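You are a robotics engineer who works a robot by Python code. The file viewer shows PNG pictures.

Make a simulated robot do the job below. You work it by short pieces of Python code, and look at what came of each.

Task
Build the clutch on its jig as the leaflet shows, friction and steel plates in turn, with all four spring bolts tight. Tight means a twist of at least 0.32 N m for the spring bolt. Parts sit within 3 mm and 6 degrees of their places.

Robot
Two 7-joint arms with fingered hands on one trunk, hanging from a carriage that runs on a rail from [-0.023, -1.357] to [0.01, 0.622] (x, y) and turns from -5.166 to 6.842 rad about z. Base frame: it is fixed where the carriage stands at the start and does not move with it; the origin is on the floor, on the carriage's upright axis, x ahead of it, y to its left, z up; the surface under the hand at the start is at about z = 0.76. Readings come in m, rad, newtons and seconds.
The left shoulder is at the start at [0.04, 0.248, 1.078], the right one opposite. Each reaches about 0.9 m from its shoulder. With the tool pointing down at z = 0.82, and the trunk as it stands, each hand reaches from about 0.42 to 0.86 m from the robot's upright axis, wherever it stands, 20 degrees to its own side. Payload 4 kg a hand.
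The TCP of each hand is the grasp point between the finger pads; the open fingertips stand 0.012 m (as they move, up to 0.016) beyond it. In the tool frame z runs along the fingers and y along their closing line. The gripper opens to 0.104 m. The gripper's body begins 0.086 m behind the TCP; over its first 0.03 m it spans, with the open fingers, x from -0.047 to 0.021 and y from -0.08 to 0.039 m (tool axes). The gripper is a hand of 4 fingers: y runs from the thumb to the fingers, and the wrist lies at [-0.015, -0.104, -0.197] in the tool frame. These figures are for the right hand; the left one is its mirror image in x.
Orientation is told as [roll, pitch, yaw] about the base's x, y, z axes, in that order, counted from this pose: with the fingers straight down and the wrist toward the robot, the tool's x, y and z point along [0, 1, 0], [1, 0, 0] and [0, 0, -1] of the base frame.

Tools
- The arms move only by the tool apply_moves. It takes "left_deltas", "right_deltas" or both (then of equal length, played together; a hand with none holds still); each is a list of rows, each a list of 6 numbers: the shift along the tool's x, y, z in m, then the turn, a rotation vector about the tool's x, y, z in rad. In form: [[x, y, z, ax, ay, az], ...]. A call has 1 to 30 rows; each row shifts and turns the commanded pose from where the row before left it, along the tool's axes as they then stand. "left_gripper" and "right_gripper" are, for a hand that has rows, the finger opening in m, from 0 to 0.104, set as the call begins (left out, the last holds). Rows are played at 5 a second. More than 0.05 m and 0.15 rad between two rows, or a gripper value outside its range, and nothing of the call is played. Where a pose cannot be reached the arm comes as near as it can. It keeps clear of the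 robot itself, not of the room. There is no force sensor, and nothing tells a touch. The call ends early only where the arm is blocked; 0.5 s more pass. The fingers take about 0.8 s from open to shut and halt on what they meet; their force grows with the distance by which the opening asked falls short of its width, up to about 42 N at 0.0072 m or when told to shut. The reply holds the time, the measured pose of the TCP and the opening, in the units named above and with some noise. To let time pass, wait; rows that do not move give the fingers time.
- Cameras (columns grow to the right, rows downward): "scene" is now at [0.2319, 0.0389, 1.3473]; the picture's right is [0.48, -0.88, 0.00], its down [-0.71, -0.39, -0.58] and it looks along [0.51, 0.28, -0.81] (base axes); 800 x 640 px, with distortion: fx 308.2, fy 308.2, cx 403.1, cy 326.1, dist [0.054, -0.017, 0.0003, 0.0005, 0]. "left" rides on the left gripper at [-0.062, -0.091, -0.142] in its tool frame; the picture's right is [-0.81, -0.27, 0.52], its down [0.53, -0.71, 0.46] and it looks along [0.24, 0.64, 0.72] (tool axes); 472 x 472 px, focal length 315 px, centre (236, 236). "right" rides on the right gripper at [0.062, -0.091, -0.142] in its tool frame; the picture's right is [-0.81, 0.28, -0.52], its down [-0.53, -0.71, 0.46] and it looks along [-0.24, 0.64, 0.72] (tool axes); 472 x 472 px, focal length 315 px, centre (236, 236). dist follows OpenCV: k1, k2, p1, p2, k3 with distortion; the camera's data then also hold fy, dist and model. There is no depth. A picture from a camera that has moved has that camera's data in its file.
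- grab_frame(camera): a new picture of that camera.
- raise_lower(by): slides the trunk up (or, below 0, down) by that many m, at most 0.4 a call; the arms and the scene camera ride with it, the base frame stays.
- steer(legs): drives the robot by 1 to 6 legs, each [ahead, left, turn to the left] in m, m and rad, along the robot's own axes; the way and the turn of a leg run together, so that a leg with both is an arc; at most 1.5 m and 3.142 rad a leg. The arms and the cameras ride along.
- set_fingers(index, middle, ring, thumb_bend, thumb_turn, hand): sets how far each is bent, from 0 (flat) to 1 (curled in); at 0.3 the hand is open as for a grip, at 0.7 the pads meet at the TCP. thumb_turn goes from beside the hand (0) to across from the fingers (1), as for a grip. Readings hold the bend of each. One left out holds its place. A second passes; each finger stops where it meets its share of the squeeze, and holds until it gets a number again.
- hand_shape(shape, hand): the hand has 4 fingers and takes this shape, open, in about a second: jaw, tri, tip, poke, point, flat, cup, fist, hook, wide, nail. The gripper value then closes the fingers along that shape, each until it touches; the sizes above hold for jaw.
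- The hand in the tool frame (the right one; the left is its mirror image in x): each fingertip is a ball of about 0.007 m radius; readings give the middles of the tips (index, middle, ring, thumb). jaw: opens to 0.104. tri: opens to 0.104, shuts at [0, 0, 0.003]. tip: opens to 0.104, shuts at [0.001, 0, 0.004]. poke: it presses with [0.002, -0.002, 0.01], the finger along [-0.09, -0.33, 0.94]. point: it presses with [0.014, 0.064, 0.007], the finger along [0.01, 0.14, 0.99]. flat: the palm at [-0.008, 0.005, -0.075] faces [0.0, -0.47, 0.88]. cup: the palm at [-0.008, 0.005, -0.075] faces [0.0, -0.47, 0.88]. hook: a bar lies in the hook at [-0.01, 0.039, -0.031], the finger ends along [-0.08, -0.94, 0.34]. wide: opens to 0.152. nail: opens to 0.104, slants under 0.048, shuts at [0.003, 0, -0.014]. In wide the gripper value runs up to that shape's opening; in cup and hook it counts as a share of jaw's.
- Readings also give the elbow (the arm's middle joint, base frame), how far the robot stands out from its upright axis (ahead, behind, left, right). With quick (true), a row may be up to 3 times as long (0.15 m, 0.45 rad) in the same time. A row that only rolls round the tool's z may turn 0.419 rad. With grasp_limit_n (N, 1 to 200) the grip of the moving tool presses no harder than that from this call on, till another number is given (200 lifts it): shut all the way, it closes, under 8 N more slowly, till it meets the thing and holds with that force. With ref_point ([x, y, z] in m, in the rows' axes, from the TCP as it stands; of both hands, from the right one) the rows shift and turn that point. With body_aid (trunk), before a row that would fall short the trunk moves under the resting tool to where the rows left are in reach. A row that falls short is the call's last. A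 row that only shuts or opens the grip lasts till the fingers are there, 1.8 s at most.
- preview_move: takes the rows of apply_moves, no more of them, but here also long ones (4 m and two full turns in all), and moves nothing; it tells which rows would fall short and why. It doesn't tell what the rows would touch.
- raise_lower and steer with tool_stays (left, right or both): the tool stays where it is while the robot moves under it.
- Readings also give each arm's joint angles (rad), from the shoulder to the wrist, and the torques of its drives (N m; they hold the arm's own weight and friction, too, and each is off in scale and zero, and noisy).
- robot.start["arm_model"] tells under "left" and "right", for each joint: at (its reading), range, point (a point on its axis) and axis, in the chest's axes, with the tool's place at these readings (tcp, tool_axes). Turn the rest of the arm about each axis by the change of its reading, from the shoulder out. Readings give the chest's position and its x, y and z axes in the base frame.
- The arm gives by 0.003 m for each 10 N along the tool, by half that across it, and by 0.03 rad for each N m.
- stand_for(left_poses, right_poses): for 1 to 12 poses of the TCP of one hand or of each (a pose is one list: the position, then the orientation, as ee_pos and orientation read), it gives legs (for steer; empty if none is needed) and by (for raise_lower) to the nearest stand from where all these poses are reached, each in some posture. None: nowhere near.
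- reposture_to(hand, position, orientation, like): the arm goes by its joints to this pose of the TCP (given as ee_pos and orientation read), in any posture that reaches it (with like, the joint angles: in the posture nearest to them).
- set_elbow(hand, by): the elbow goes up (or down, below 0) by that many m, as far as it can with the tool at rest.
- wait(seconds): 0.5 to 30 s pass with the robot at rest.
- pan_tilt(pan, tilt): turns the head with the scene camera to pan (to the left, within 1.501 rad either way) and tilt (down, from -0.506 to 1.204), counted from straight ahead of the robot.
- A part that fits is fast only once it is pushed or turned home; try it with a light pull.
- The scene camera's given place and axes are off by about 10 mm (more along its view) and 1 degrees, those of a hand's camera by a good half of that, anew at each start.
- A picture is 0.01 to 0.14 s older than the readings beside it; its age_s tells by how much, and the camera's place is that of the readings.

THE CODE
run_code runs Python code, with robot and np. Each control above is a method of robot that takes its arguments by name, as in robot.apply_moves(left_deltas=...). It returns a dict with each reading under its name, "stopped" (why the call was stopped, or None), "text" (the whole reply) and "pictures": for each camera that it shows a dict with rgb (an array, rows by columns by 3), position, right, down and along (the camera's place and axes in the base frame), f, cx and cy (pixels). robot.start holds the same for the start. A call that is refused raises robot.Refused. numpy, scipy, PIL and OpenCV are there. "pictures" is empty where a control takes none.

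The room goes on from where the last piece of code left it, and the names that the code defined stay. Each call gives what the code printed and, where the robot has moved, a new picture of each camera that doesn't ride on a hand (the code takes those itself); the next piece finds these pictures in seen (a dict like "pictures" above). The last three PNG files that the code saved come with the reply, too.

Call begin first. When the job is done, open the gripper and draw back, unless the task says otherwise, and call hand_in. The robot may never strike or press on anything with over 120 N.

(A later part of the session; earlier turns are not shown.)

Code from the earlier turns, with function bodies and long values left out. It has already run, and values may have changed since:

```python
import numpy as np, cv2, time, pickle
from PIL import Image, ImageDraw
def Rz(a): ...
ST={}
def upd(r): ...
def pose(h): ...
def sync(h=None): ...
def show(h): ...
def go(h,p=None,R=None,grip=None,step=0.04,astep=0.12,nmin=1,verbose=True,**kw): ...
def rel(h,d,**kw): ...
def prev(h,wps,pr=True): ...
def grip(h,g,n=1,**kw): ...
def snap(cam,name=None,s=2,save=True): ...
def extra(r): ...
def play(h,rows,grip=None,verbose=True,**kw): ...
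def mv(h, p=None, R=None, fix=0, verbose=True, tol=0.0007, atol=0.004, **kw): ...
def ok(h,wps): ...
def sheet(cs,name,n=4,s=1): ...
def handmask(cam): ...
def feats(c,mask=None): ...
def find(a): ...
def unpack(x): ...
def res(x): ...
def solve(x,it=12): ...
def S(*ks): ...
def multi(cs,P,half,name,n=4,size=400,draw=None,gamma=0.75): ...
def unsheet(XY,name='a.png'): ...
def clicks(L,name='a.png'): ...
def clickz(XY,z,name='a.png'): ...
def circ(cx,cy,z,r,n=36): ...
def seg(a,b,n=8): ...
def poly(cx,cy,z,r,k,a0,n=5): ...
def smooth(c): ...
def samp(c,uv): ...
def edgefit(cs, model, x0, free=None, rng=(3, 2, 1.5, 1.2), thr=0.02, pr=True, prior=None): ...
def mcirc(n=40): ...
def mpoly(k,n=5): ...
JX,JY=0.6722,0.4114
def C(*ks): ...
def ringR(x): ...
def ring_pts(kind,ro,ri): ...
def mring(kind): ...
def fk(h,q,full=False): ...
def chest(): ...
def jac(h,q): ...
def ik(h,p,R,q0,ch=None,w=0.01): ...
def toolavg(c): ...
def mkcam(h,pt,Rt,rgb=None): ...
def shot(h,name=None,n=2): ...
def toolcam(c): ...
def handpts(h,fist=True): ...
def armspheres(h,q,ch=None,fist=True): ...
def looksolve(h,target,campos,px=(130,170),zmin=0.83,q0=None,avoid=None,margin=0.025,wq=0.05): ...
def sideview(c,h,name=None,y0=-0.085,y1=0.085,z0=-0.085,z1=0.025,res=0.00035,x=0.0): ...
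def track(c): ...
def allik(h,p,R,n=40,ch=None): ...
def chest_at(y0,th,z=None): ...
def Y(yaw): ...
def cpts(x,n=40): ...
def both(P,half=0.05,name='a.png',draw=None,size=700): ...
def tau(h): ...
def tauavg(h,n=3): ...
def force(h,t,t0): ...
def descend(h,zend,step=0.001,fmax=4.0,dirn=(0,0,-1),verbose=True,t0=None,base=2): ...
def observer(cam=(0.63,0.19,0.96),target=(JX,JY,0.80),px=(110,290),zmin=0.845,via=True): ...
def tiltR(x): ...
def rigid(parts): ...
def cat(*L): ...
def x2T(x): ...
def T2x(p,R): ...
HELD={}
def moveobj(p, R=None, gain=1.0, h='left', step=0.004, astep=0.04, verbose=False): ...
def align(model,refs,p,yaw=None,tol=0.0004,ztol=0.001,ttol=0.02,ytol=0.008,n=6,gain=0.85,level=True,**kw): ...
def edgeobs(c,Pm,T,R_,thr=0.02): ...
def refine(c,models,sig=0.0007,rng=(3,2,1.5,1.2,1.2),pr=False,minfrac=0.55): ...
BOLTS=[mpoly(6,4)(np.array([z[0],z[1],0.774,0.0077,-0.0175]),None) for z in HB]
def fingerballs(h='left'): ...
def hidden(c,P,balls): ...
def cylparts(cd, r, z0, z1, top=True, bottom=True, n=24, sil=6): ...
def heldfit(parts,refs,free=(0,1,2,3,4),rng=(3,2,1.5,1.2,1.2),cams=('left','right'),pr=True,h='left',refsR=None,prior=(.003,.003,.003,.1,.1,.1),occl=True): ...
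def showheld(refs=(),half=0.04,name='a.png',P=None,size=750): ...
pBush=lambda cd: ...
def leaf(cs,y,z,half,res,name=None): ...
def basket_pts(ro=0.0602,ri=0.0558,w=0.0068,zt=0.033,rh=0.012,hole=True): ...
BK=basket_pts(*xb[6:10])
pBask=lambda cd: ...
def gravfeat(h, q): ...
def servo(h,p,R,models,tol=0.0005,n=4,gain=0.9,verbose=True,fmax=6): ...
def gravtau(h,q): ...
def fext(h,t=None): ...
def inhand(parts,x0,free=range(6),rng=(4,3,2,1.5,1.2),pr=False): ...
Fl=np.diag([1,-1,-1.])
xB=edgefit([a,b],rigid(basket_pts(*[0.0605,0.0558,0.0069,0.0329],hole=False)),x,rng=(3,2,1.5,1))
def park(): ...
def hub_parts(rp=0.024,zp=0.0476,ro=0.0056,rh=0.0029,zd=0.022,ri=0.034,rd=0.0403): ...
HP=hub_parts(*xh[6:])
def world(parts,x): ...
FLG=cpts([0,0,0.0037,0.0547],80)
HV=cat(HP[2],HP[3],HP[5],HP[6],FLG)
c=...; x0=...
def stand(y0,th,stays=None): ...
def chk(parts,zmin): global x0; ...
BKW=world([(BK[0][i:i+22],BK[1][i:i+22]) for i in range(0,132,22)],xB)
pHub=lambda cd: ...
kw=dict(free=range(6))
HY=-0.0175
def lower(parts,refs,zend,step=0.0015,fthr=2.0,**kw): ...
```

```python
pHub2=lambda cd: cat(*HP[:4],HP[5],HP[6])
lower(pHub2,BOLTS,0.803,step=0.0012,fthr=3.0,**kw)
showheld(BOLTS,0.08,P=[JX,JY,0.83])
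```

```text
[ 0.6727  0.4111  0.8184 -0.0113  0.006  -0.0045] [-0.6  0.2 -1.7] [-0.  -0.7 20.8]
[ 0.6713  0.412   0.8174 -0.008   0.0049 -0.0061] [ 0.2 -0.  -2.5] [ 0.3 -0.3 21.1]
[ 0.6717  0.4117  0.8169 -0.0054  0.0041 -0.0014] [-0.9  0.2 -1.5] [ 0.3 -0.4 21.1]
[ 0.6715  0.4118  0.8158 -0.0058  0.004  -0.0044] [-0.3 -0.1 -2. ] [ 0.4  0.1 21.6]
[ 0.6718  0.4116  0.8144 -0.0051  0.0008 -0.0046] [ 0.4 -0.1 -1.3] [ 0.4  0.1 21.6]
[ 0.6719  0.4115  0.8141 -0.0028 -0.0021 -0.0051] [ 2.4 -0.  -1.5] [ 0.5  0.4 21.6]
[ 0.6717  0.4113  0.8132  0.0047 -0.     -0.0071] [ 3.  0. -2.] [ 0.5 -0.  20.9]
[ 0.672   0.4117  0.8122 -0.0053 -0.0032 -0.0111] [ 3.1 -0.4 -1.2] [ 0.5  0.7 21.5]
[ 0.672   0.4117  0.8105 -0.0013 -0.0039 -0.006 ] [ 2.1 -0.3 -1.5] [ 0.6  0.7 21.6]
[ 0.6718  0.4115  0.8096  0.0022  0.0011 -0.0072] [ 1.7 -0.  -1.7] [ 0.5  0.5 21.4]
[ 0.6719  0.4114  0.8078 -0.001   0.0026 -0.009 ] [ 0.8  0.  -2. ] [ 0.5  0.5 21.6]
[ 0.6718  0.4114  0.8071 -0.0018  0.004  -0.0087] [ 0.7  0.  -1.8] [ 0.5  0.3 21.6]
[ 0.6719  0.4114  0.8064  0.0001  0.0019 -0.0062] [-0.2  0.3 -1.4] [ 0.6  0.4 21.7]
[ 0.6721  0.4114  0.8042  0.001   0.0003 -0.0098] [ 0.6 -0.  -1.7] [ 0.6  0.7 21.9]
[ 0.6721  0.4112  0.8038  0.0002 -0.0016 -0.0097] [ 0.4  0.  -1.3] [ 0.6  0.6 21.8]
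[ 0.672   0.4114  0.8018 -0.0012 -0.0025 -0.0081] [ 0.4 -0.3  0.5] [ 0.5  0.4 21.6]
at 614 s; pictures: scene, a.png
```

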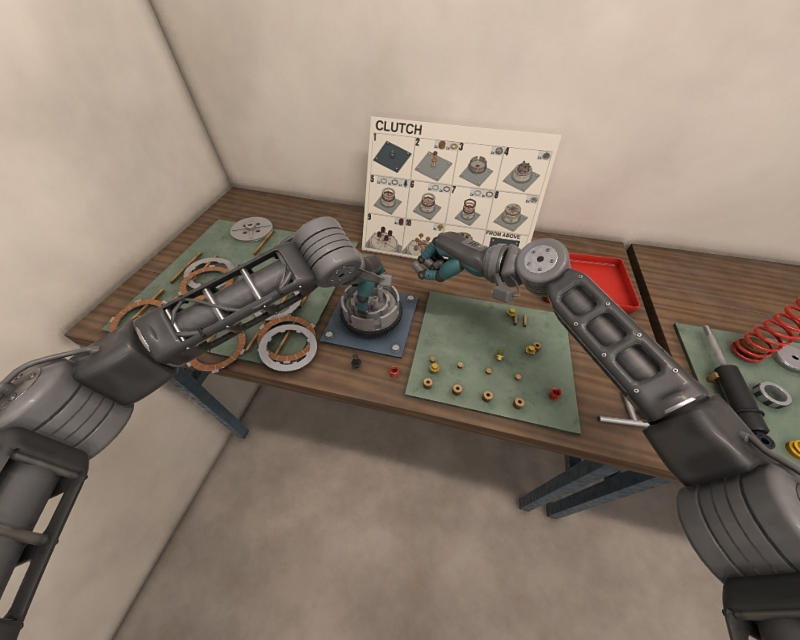

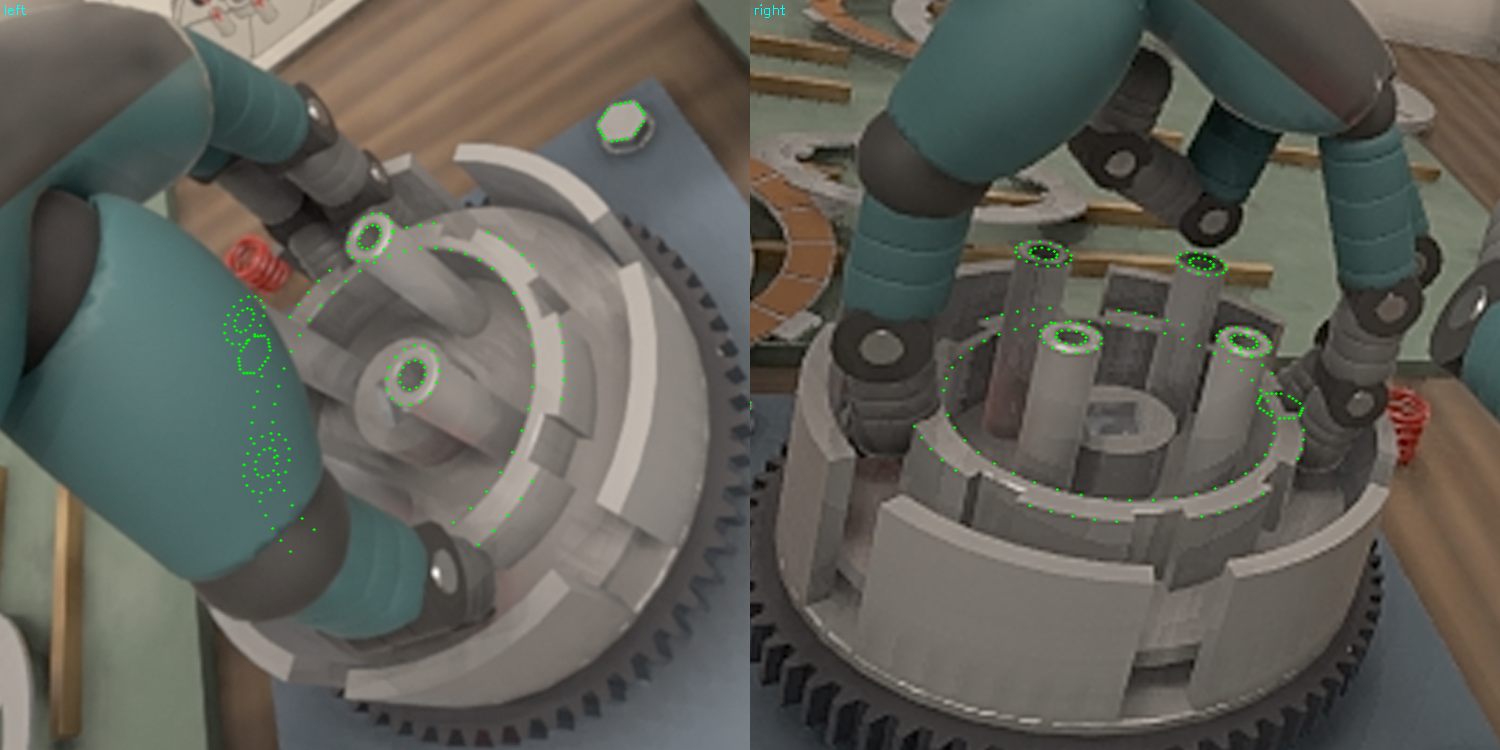

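```python
rel('left',[0,0,0.0015],verbose=False)
grip('left',0.081); upd(robot.wait(seconds=0.5)); print(ST['left_fingertips'],fext('left'))
for i in range(5):
    rel('left',[0,0,0.004],verbose=False); print(np.round(fext('left'),1))
rel('left',[0,0,0.05],step=0.01)
a=refine(shot('left'),BOLTS);b=refine(shot('right'),BOLTS)
xH=edgefit([a,b],rigid(cat(*HP)),[JX,JY,0.7968,0,0,-0.012],rng=(5,4,3,2,1.5,1))
xB=edgefit([a,b],rigid(basket_pts(*[0.0605,0.0558,0.0069,0.0329],hole=False)),xB,rng=(3,2,1.5,1))
multi([('L',a),('R',b)],[JX,JY,0.82],0.08,'a.png',size=750,draw=[rigid(BK)(xB,None)[0][:132],rigid(cat(*HP))(xH,None)[0]])
```

```text
left p [0.6705 0.412  0.8245] o [-0.011  0.008 -0.014] gap 0.0824 err mm [-2.4  0.8 -0.5] mrad [-0. -1.  0.] t 615.8
[[-0.0076, 0.045, 0.0045], [0.0071, 0.0451, 0.0042], [0.0248, -0.0067, -0.0577], [-0.0006, -0.0441, 0.0036]] [-0.5079 -0.2331  2.7527]
[ 0.3 -0.6 -0.8]
[-0.1 -0.6 -1.1]
[ 0.6 -0.  -0.3]
[ 0.5 -0.3 -0.2]
[ 0.3 -0.   0.3]
left p [0.6712 0.4108 0.8936] o [-0.01   0.008 -0.014] gap 0.0816 err mm [-1.7 -0.4 -1.4] mrad [ 1. -1.  0.] t 620.6
fit [ 0.6718  0.4115  0.7976  0.0008 -0.0012 -0.0196] n 396 med 0.27
fit [ 0.6728  0.4117  0.7924 -0.0012  0.0002  1.566 ] n 248 med 0.22
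at 621 s; pictures: scene, a.png
```

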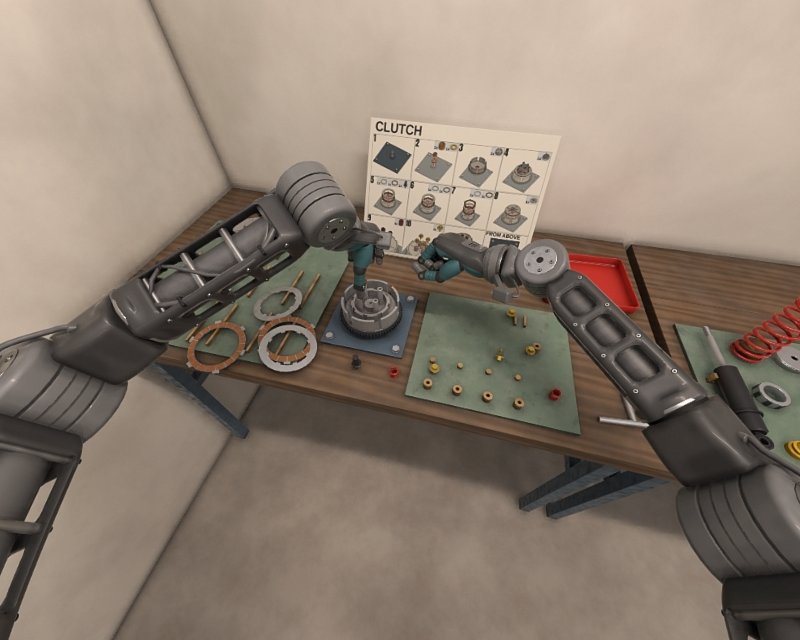

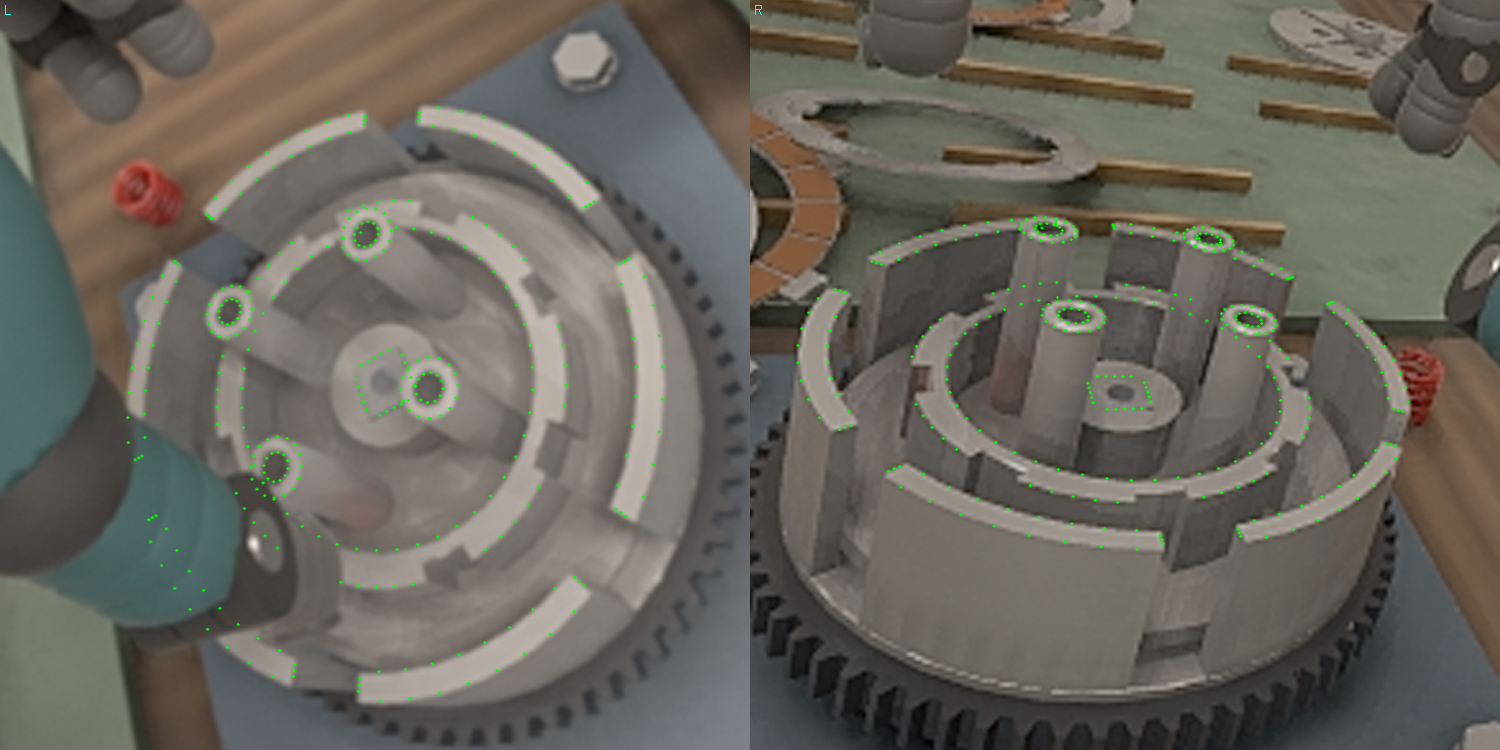

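```python
im=[leaf(C(0,5,6,10,14),0.455,0.885,0.052,0.00014),leaf(C(0,1,5,14,13),0.355,0.885,0.052,0.00014),leaf(C(1,2,4,13),0.255,0.885,0.052,0.00014)]
Image.fromarray(np.hstack(im)).save('a.png')
mv('left',[0.60,0.44,0.90],Y(-0.02))
upd(robot.hand_shape(shape='tip',hand='left'))
for lim in (2,5):
    grip('left',0.024,grasp_limit_n=200,verbose=False); upd(robot.wait(seconds=0.8)); print('limit',lim,ST['left_fingertips'][0],ST['left_fingertips'][3])
    t=ST['time_s']
    for i in range(6):
        play('left',[[0,0,0.0002*(-1)**i,0,0,0]],0.0 if i==0 else None,verbose=False,**({'grasp_limit_n':lim} if i==0 else {})); print(round(ST['time_s']-t,1),ST['left_finger_gap'],ST['left_fingertips'][0],ST['left_fingertips'][3])
```

```text
left p [0.5996 0.442  0.9015] o [ 0.     0.    -0.021] gap 0.0816 err mm [-0.4  2.   1.5] mrad [ 0.  0. -1.] t 621.5
limit 2 [0.0, 0.0186, 0.0044] [0.0003, -0.0207, 0.0028]
1.5 0.0 [-0.0009, 0.0047, 0.0036] [0.0003, -0.0076, 0.0037]
2.1 0.0 [-0.0021, 0.0045, 0.0036] [-0.0003, -0.0077, 0.0028]
2.4 0.0 [-0.0021, 0.0045, 0.0036] [-0.0003, -0.0077, 0.0028]
2.7 0.0 [-0.0021, 0.0045, 0.0036] [-0.0003, -0.0077, 0.0028]
3.2 0.0 [-0.0021, 0.0045, 0.0036] [-0.0003, -0.0077, 0.0028]
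3.5 0.0 [-0.0021, 0.0045, 0.0036] [-0.0003, -0.0077, 0.0028]
limit 5 [0.0, 0.0182, 0.0036] [0.0008, -0.0199, 0.0025]
1.3 0.0 [-0.0023, 0.0036, 0.004] [0.0, -0.0078, 0.003]
2.0 0.0 [-0.0026, 0.0035, 0.0042] [-0.0003, -0.0069, 0.0026]
2.3 0.0 [-0.0026, 0.0035, 0.0042] [-0.0003, -0.0069, 0.0026]
2.8 0.0 [-0.0026, 0.0035, 0.0042] [-0.0003, -0.0069, 0.0026]
3.1 0.0 [-0.0026, 0.0035, 0.0042] [-0.0003, -0.0069, 0.0026]
3.4 0.0 [-0.0026, 0.0035, 0.0042] [-0.0003, -0.0069, 0.0026]
at 634 s; pictures: scene
```

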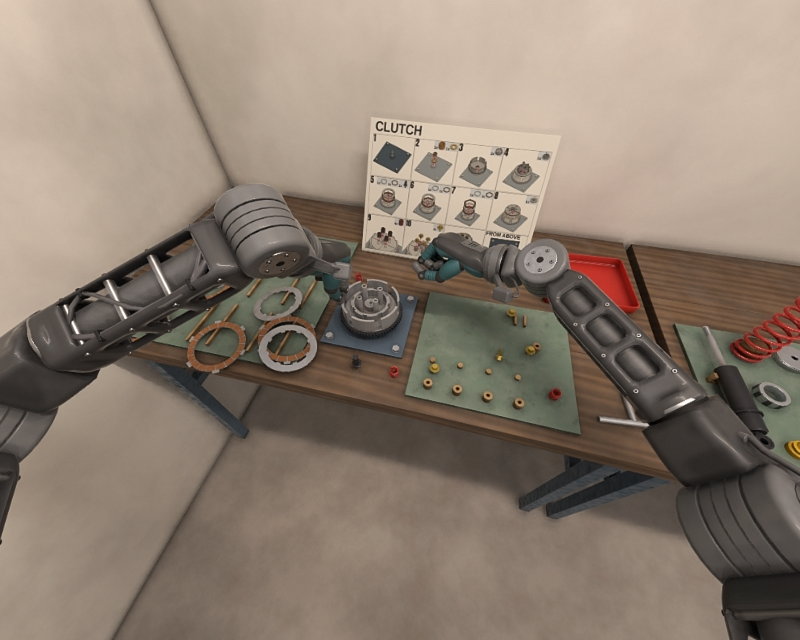

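View /workdir/runs/start0/a.png

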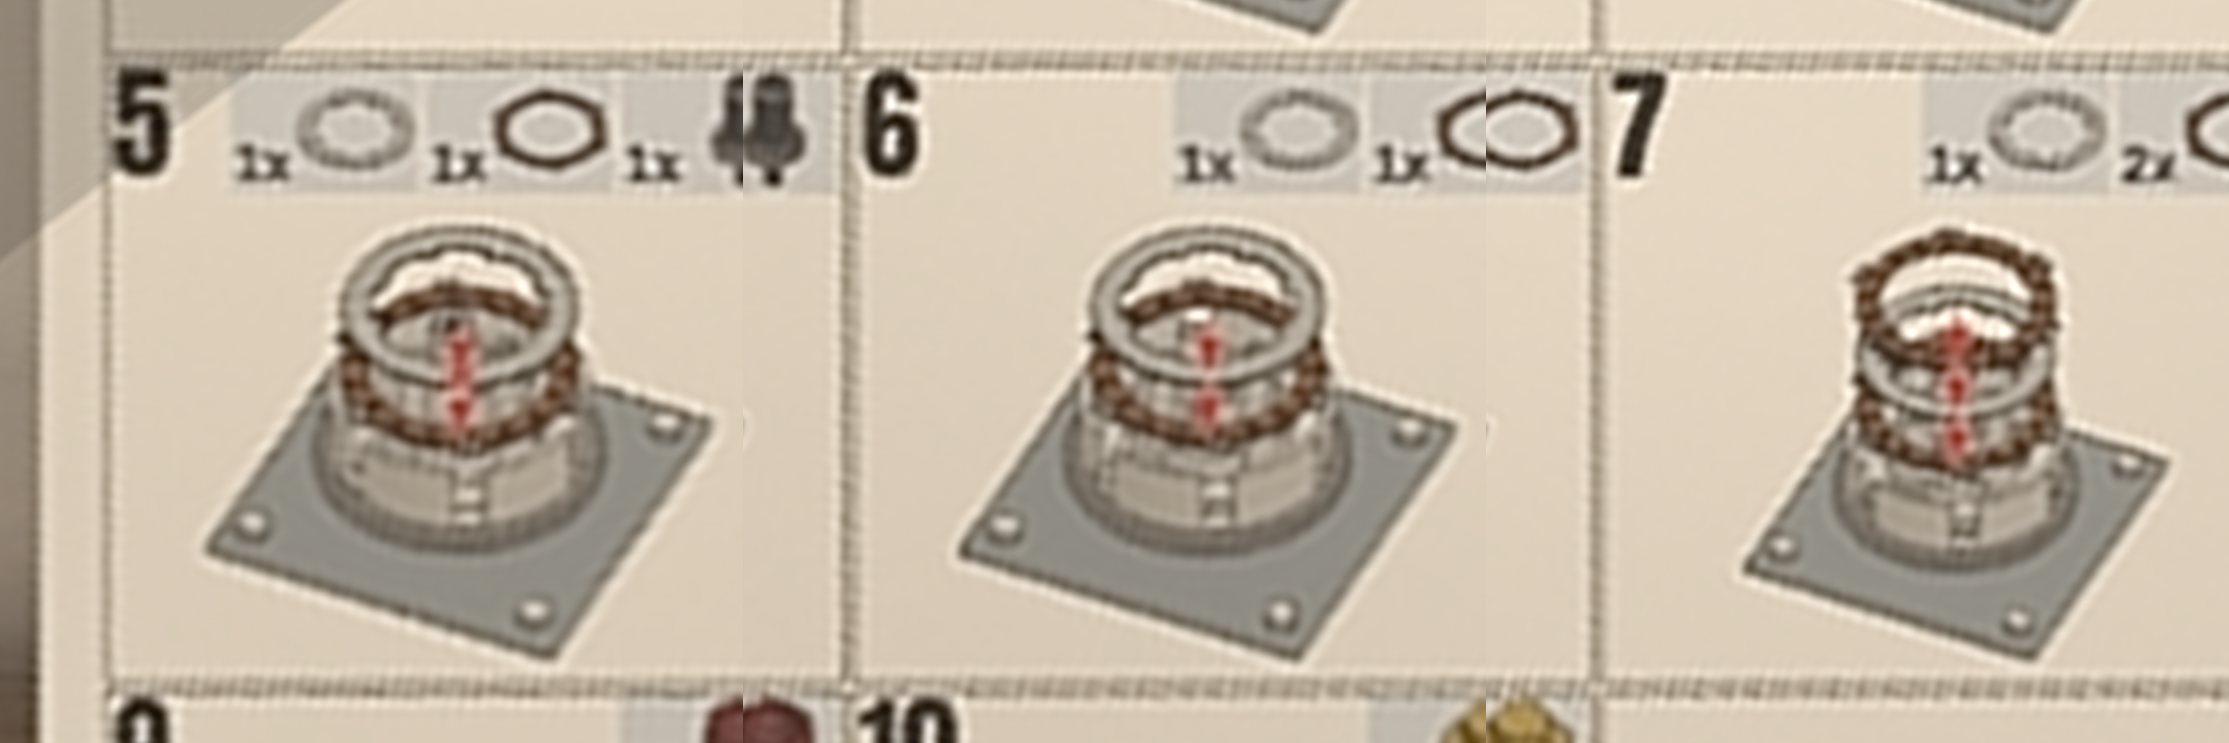

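```python
grip('left',0.026,grasp_limit_n=200,verbose=False); upd(robot.wait(seconds=0.8)); print(ST['left_fingertips'])
pu=np.array([0.5459,0.4073]); Rg=Y(-0.3); tgt=np.array([*pu,0.796])-Rg@np.array([-0.0003,-0.0012,0])
mv('right',[0.64,0.20,0.93],verbose=False)
mv('left',tgt+[0,0,0.09],Rg); mv('left',tgt+[0,0,0.03],Rg,step=0.012)
qq,e=ik('left',tgt,Rg,np.array(ST['left_joint angles']))
p,R,q=looksolve('right',[*pu,0.785],[0.51,0.22,0.88],px=(110,330),zmin=0.835,avoid=qq,wq=0.02)
if ok('right',[(p,R)]): mv('right',p,R)
a=refine(shot('left'),BOLTS);b=refine(shot('right'),BOLTS); print(a['use'],b['use'])
def push_parts(cd,v=(0.0059,0.0393,0.0096,0.0175,0.0155,0.0025)):
    rh,zt,rf,zf,zb,rs=v
    t=np.arctan2(cd[1],cd[0])+np.linspace(-2.1,2.1,30)
    fl=(np.stack([rf*np.cos(t),rf*np.sin(t),0*t+zf],1),np.stack([-np.sin(t),np.cos(t),0*t],1))
    L=[cylparts(cd,rh,zf+0.002,zt,bottom=False,n=12,sil=8),fl]
    vis=zb-(rf+0.001)*cd[2]/np.hypot(cd[0],cd[1])
    if vis>0.002: L.append(cylparts(cd,rs,0,vis,top=False,n=6,sil=6))
    return cat(*L)
multi([('L',a),('R',b)],[*pu,0.785],0.035,'a.png',size=750,draw=[push_parts(b['position']-[*pu,0.76])[0]+[*pu,0.76]])
```

```text
[[0.0009, 0.0201, 0.004], [0.0086, -0.003, -0.0464], [0.0253, -0.0072, -0.0554], [-0.0007, -0.0214, 0.0029]]
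left p [0.5482 0.4065 0.8851] o [ 0.005 -0.007 -0.304] gap 0.0264 err mm [ 1.1 -0.7 -0.9] mrad [ 3. -8. -4.] t 638.5
left p [0.5456 0.4056 0.8253] o [-0.002  0.006 -0.291] gap 0.0264 err mm [-1.5 -1.6 -0.7] mrad [-0.  6.  9.] t 639.9
look p [0.6021 0.352  0.8561] o [ 0.2301 -0.8384  1.1633] cam [0.5046 0.2005 0.8937] px [ 88. 337.] q [ 1.16  0.47 -1.28  1.4   2.55 -0.48 -1.21] cost 0.167
right p [0.6032 0.3515 0.8561] o [ 0.234 -0.842  1.162] gap 0.0001 err mm [ 1.1 -0.5 -0. ] mrad [4. 1. 2.] t 641.5
[1, 3] [1, 2, 3]
at 642 s; pictures: scene, a.png
```

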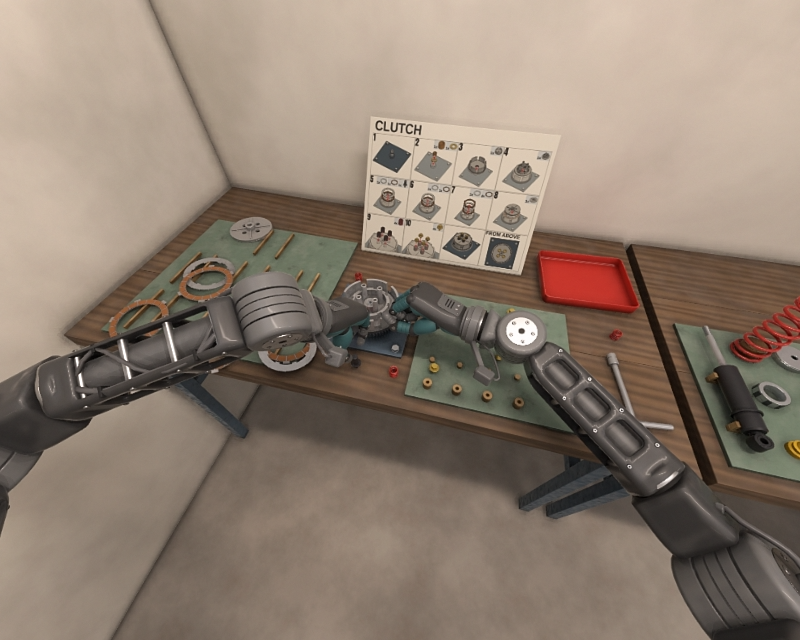

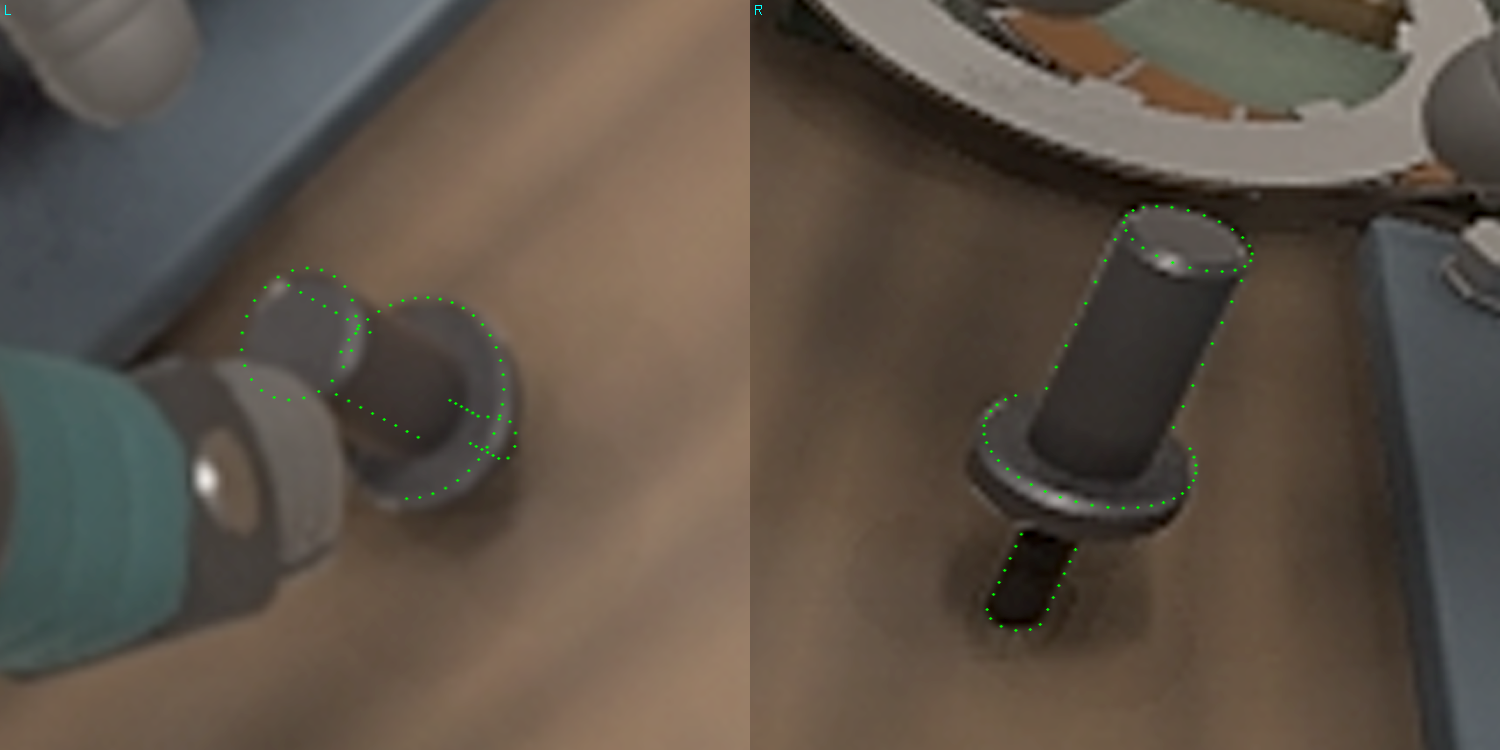

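```python
def push_parts(cd,v=None):
    rh,zt,rf,zf,zb,rs=PUV if v is None else v
    a=np.arctan2(cd[1],cd[0]); t=a+np.r_[np.linspace(-2.3,-1.4,7),np.linspace(1.4,2.3,7)]
    fl=(np.stack([rf*np.cos(t),rf*np.sin(t),0*t+zf],1),np.stack([-np.sin(t),np.cos(t),0*t],1))
    L=[cylparts(cd,rh,zf+0.005,zt,bottom=False,n=12,sil=8),fl,cylparts(cd,rf,zb,zf,top=False,n=20,sil=0)]
    vis=0.0143-0.011*cd[2]/np.hypot(cd[0],cd[1])
    if vis>0.002: L.append(cylparts(cd,rs,0,vis,top=False,n=6,sil=6))
    return cat(*L)
y=edgefit([a,b],rigid(lambda c,x:push_parts(c['position']-[*pu,0.76],x[6:])),[*pu,0.76,0,0,0,0.0059,0.0393,0.0099,0.0175,0.0143,0.0024],free=[0,1,6,7,8,9,10,11],rng=(2,1.5,1.2,1),prior=[.002]*12)
PUV=y[6:]; pu=y[:2]
tgt=np.array([*pu,0.796])-Rg@np.array([0.0,-0.0012,0])
mods=[BOLTS[1],BOLTS[3]]+world([push_parts(a['position']-[*pu,0.76])],[*pu,0.76,0,0,0])
servo('left',tgt+[0,0,0.02],Rg,mods,tol=0.0008,n=2)
go('left',tgt,step=0.004); a0=servo('left',tgt,Rg,mods,tol=0.0004,n=4,gain=0.6); b0=shot('right'); print(a0['use'],ST['left_fingertips'])
multi([('L',a0),('R',b0)],[*pu,0.785],0.035,'a.png',size=700,draw=[mods[-1][0]])
```

```text
fit [0.5457 0.4072 0.76   0.     0.     0.     0.0056 0.0395 0.0094 0.0173 0.014  0.0025] n 167 med 0.26
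  servo err mm [-1.1 -1.3 10.6] mrad [1. 5. 9.] F [ 0.5 -0.5 -0.4]
  servo err mm [-0.2  1.4  1.2] mrad [ 3.  7. -0.] F [-0.6  0.3  0.6]
  servo err mm [ 0.6 -0.   1. ] mrad [-6. -4.  1.] F [ 0.  -0.5 -0.2]
left p [0.5468 0.408  0.7946] o [-0.003 -0.005 -0.299] gap 0.0264 err mm [-0.1  1.2 -1.4] mrad [1. 0. 0.] t 644.5
  servo err mm [ 0.3  1.2 -0.9] mrad [-5. -5.  1.] F [-0.9  0.3  1.1]
  servo err mm [ 0.2  0.6 -0.8] mrad [ 3. -2.  1.] F [-0.  -0.2  0. ]
  servo err mm [-0.8  0.3  0.2] mrad [ 4. -2. -0.] F [ 1.  -0.6 -0.9]
  servo err mm [-0.6  0.2  0.3] mrad [ 4. -2. -0.] F [ 0.3 -0.2 -0.5]
  servo err mm [ 0.6 -0.4 -0. ] mrad [ 3. -2.  2.] F [ 0.7 -0.5 -0.6]
[0, 1] [[0.0009, 0.0201, 0.004], [0.0086, -0.003, -0.0464], [0.0253, -0.0072, -0.0554], [-0.0007, -0.0214, 0.0029]]
at 646 s; pictures: scene, a.png
```

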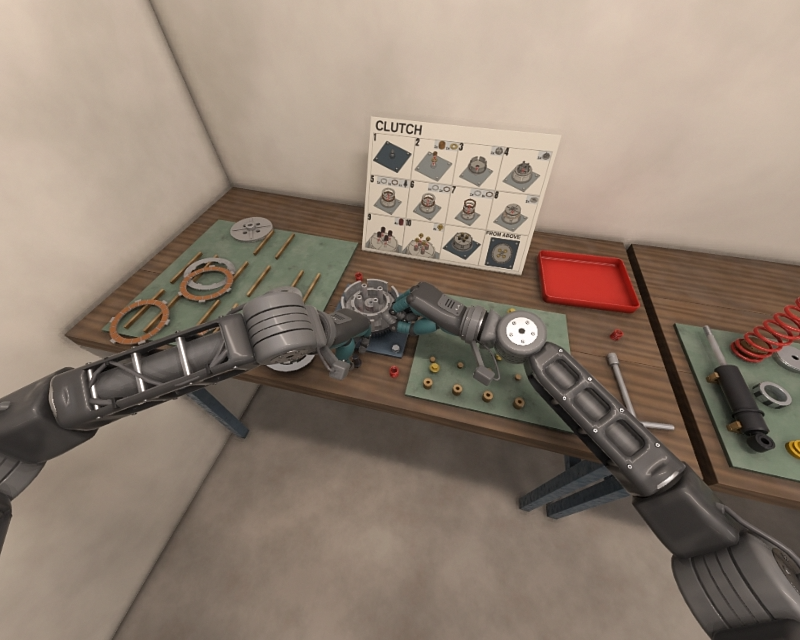

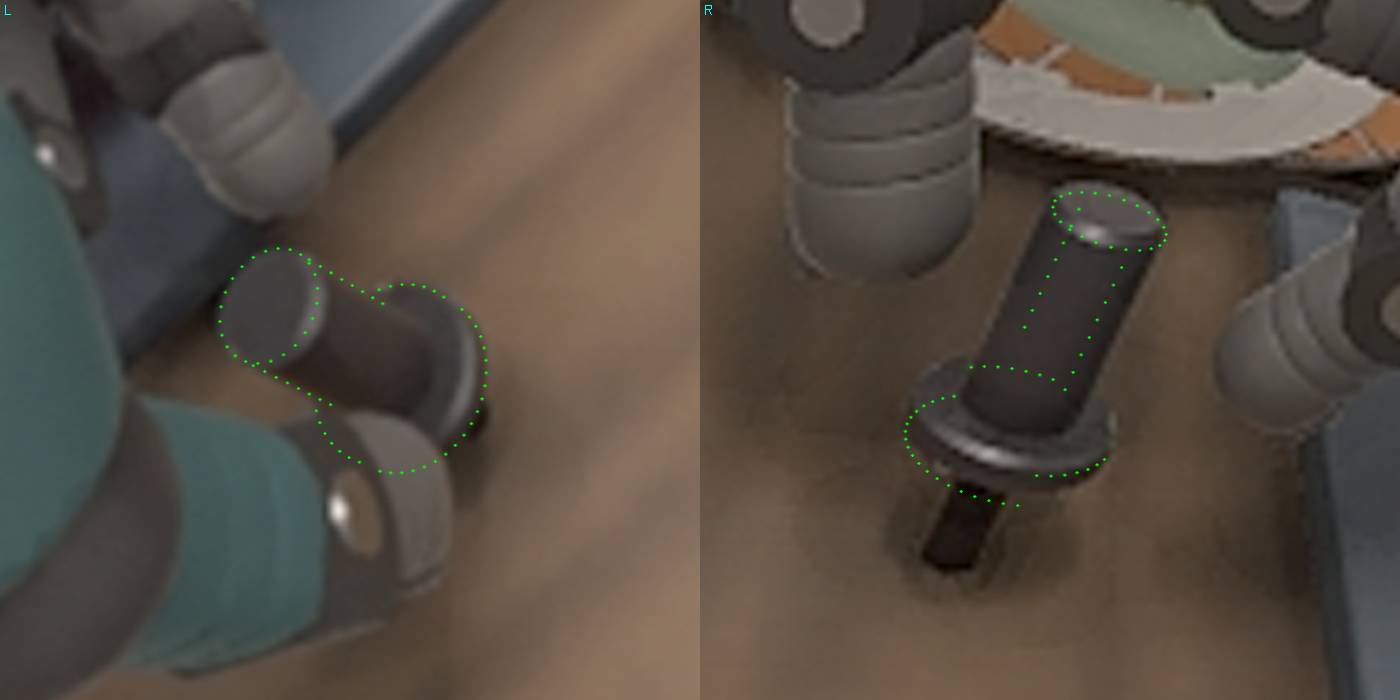

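```python
grip('left',0.0,grasp_limit_n=4); print(ST['left_fingertips']); b1=shot('right')
rel('left',[0,0,0.008],step=0.004); print(ST['left_fingertips'])
p,R=a0['tool']; HELD['T']=(R.T@(np.array([*pu,0.76])-p),R.T)
x=heldfit(push_parts,BOLTS,rng=(5,4,3,2,1.5,1.2),prior=(.004,.004,.004,.2,.2,.2)); showheld((),0.035,P=[*pu,0.79])
```

```text
left p [0.5476 0.4065 0.7956] o [ 0.003 -0.001 -0.3  ] gap 0.0086 err mm [ 0.1  0.1 -0.4] mrad [-1.  1. -2.] t 647.4
[[-0.0013, 0.0108, 0.0037], [0.0082, -0.0026, -0.0496], [0.0247, -0.0065, -0.0573], [0.0, -0.0106, 0.0029]]
left p [0.5473 0.4052 0.8035] o [ 0.005 -0.001 -0.3  ] gap 0.0083 err mm [-0.2 -1.2 -0.5] mrad [ 1.  0. -2.] t 648.3
[[-0.0013, 0.0108, 0.0037], [0.0077, -0.0028, -0.0555], [0.025, -0.0063, -0.0619], [0.0, -0.0106, 0.0029]]
  obj [ 0.5459  0.4078  0.7674  0.0338  0.0509 -0.001 ] in hand [ 0.7 -1.4 36.2] [[1, 3], [1, 3]]
at 648 s; pictures: scene, a.png
```

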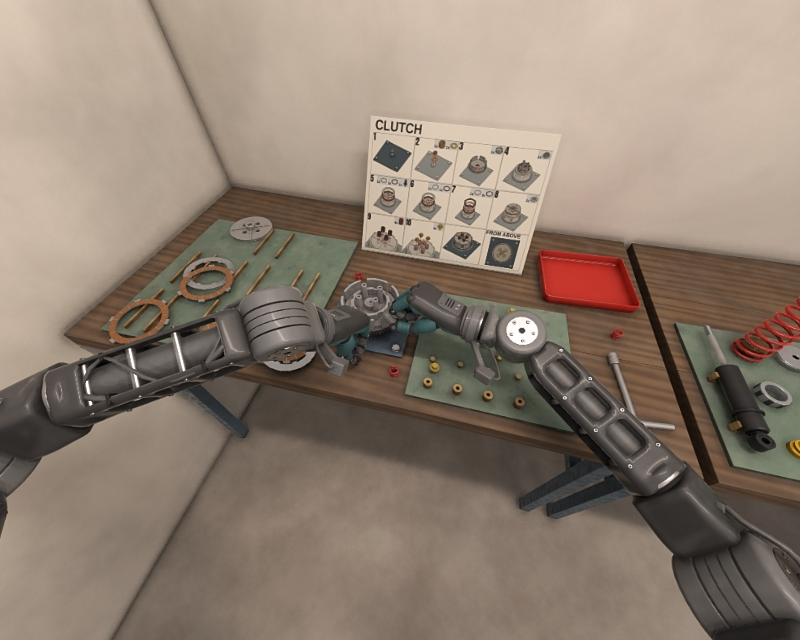

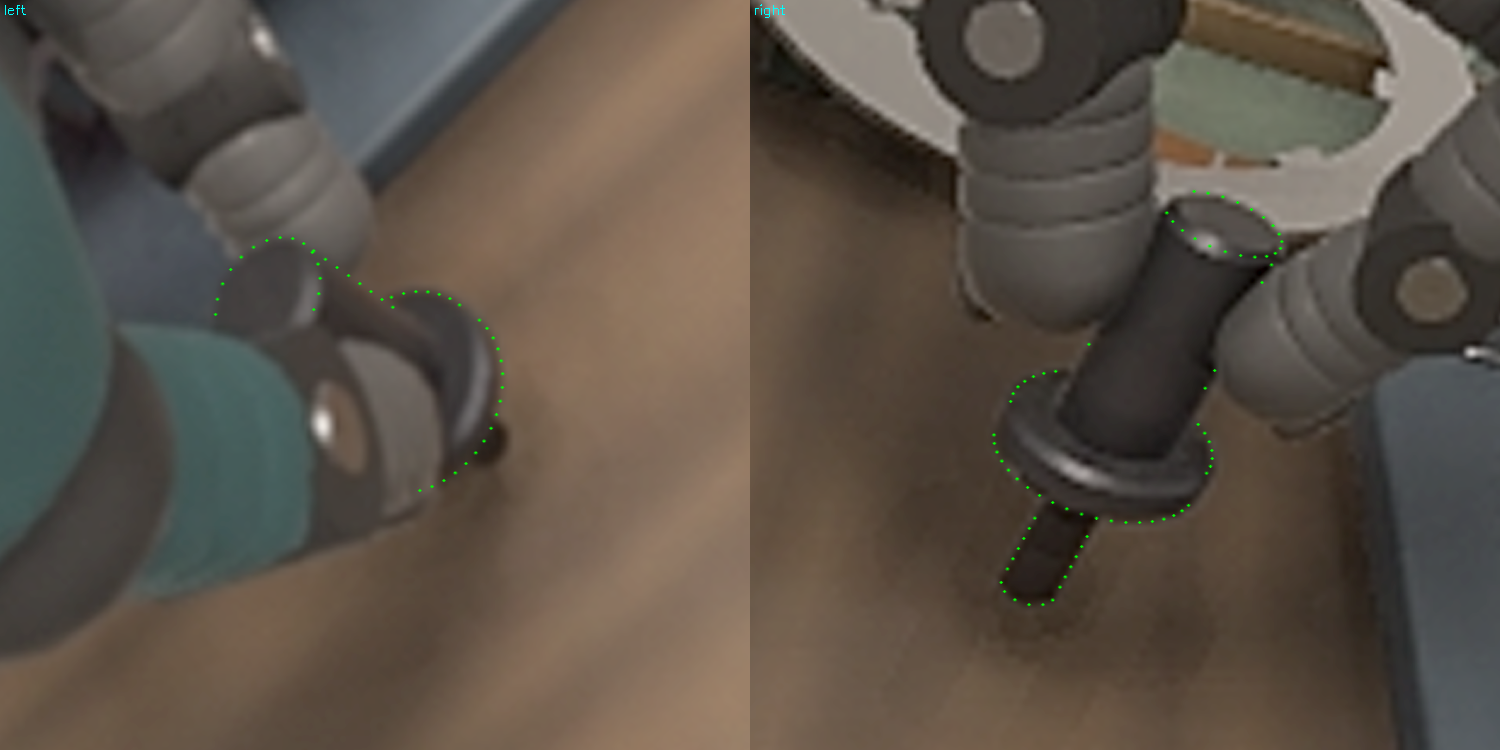

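```python
mv('right',[0.64,0.22,0.93],verbose=False)
rel('left',[0,0,0.095],step=0.015,verbose=False); mv('left',[JX,JY,0.897],Y(-0.03),step=0.02,astep=0.06)
observer(cam=(0.645,0.21,0.95),target=(JX,JY,0.83),px=(110,300),zmin=0.845,via=False)
HW=world(HP,xH); BKW=world([(BK[0][i:i+22],BK[1][i:i+22]) for i in range(0,132,22)],xB)
REF=BOLTS+HW[:4]+BKW
x=heldfit(push_parts,REF,rng=(4,3,2,1.5,1.2),prior=(.003,.003,.003,.15,.15,.15))
x=align(push_parts,REF,[JX,JY,0.850],tol=0.0008,n=2,ttol=0.03)
showheld(REF,0.05,P=[JX,JY,0.85])
```

```text
left p [0.6695 0.4087 0.8941] o [ 0.004  0.004 -0.036] gap 0.0081 err mm [-2.7 -2.7 -2.9] mrad [ 4.  4. -6.] t 653.3
look p [0.7284 0.3375 0.8468] o [ 0.7662 -0.3989  0.622 ] cam [0.645 0.21  0.95 ] px [110. 300.] q [ 1.23  0.01 -0.77  0.55  1.86 -0.93 -0.51] cost 0.0
right p [0.7274 0.3343 0.8522] o [ 0.766 -0.4    0.623] gap 0.0001 err mm [-1.  -3.2  5.4] mrad [ 1. -1.  1.] t 655.1
  obj [0.6672 0.4098 0.8588 0.0218 0.0464 0.262 ] in hand [ 1.1 -1.3 35.8] [[1, 5, 6, 7, 8, 9, 10, 11, 12], [1, 4, 5, 6, 7, 8, 9, 10, 11, 12, 13]]
  obj [0.6672 0.4099 0.8588 0.0251 0.0465 0.2619] in hand [ 1.1 -1.3 35.7] [[1, 5, 6, 7, 8, 9, 10, 11, 12], [1, 4, 5, 6, 7, 8, 9, 10, 11, 12, 13]]
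  obj [ 0.6729  0.4126  0.8496 -0.0073  0.0082  0.2612] in hand [ 1.3 -1.2 36.3] [[1, 3, 5, 6, 7, 8, 9, 10, 11, 12], [1, 4, 5, 6, 7, 8, 9, 10, 11, 12, 13]]
  obj [ 0.6729  0.411   0.8494 -0.0029  0.0109  0.2615] in hand [ 0.9 -1.4 36.5] [[1, 5, 6, 7, 8, 9, 10, 11, 12], [1, 4, 5, 6, 7, 8, 9, 10, 11, 12, 13]]
at 657 s; pictures: scene, a.png
```

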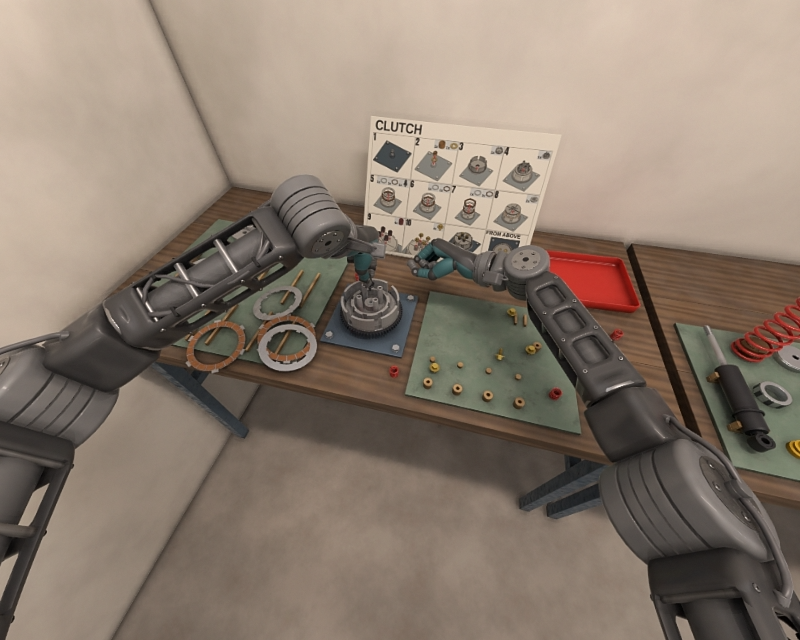

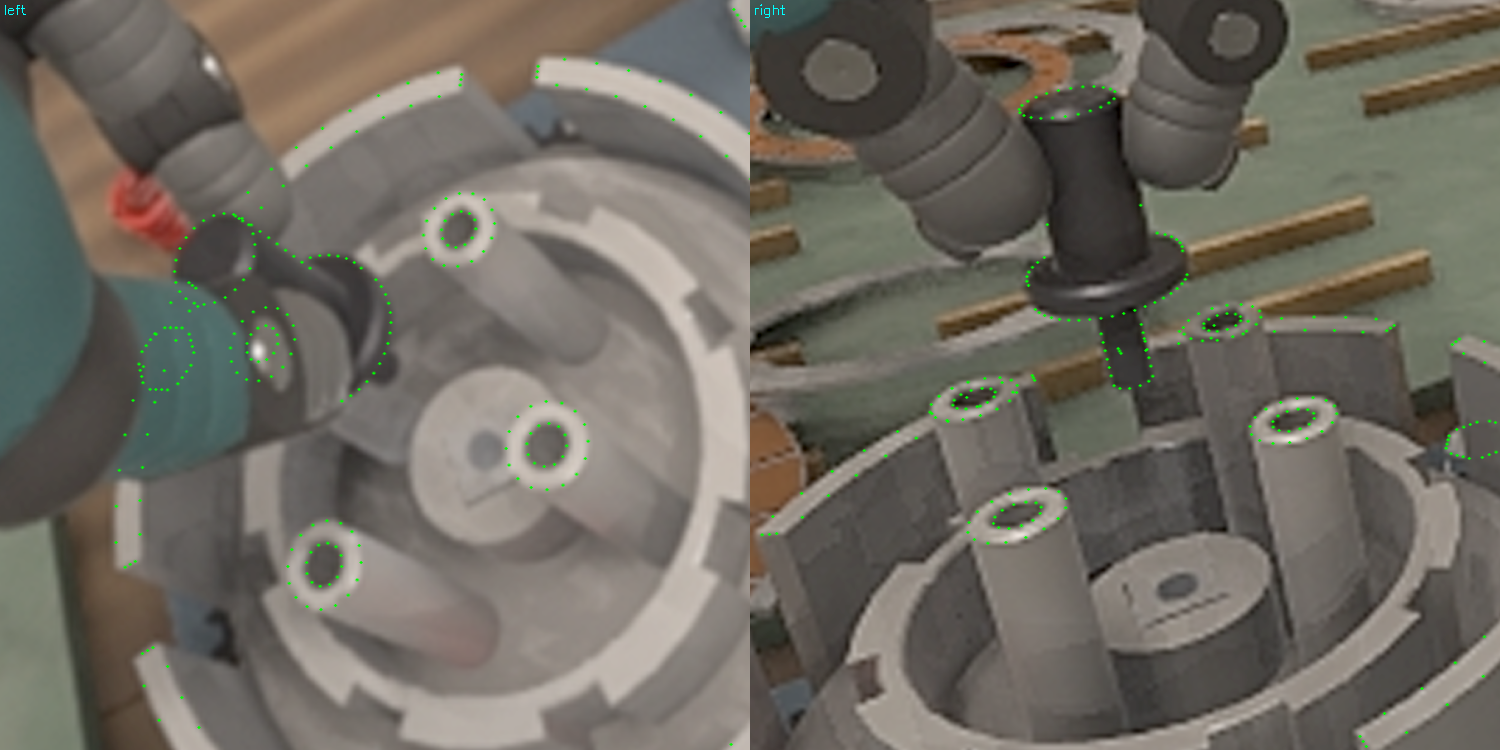

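```python
import time
x=align(push_parts,REF,[JX,JY,0.8215],tol=0.0006,gain=0.6,n=3)
print(fext('left'))
x=align(push_parts,REF,[JX,JY,0.8175],tol=0.0004,gain=0.6,n=4)
print(fext('left'))
showheld(REF,half=0.03,P=[JX,JY,0.825])
```

```text
obj [0.6729 0.4111 0.8493 0.0008 0.0126 0.2615] in hand [ 1.  -1.4 36.6] [[1, 5, 6, 7, 8, 9, 10, 11, 12], [1, 4, 5, 6, 7, 8, 9, 10, 11, 12, 13]]
  obj [ 0.6717  0.4108  0.8207 -0.0061  0.0163  0.261 ] in hand [ 0.8 -1.4 36.8] [[1, 3, 4, 6, 7, 8, 9, 10, 11, 12], [1, 6, 7, 8, 9, 10, 11, 12, 13]]
  obj [ 0.6727  0.4107  0.8221 -0.0191  0.0065  0.261 ] in hand [ 0.3 -1.5 36.5] [[1, 3, 5, 6, 7, 8, 9, 10, 11, 12], [1, 6, 7, 8, 9, 10, 11, 12, 13]]
  obj [0.6724 0.4114 0.8226 0.0111 0.0322 0.2602] in hand [ 1.2 -2.3 36.1] [[1, 3, 5, 6, 7, 8, 9, 10, 11, 12], [1, 6, 7, 9, 10, 11, 12, 13]]
[ 0.3937 -0.5379 -0.2375]
  obj [0.6724 0.4113 0.8226 0.0101 0.034  0.2602] in hand [ 1.2 -2.3 36.1] [[1, 3, 5, 6, 7, 8, 9, 10, 11, 12], [1, 6, 7, 8, 9, 10, 11, 12, 13]]
  obj [0.6705 0.4131 0.8171 0.0183 0.0107 0.2613] in hand [ 1.8 -2.4 36.2] [[1, 3, 4, 6, 7, 8, 9, 10, 11, 12], [1, 6, 7, 8, 9, 10, 11, 12, 13]]
  obj [0.6723 0.4116 0.817  0.0098 0.0012 0.2604] in hand [ 2.1 -2.5 36.2] [[1, 3, 4, 6, 7, 8, 9, 10, 11, 12], [1, 4, 6, 7, 9, 10, 11, 12, 13]]
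[-0.3697 -0.0442 -0.301 ]
at 661 s; pictures: scene, a.png
```

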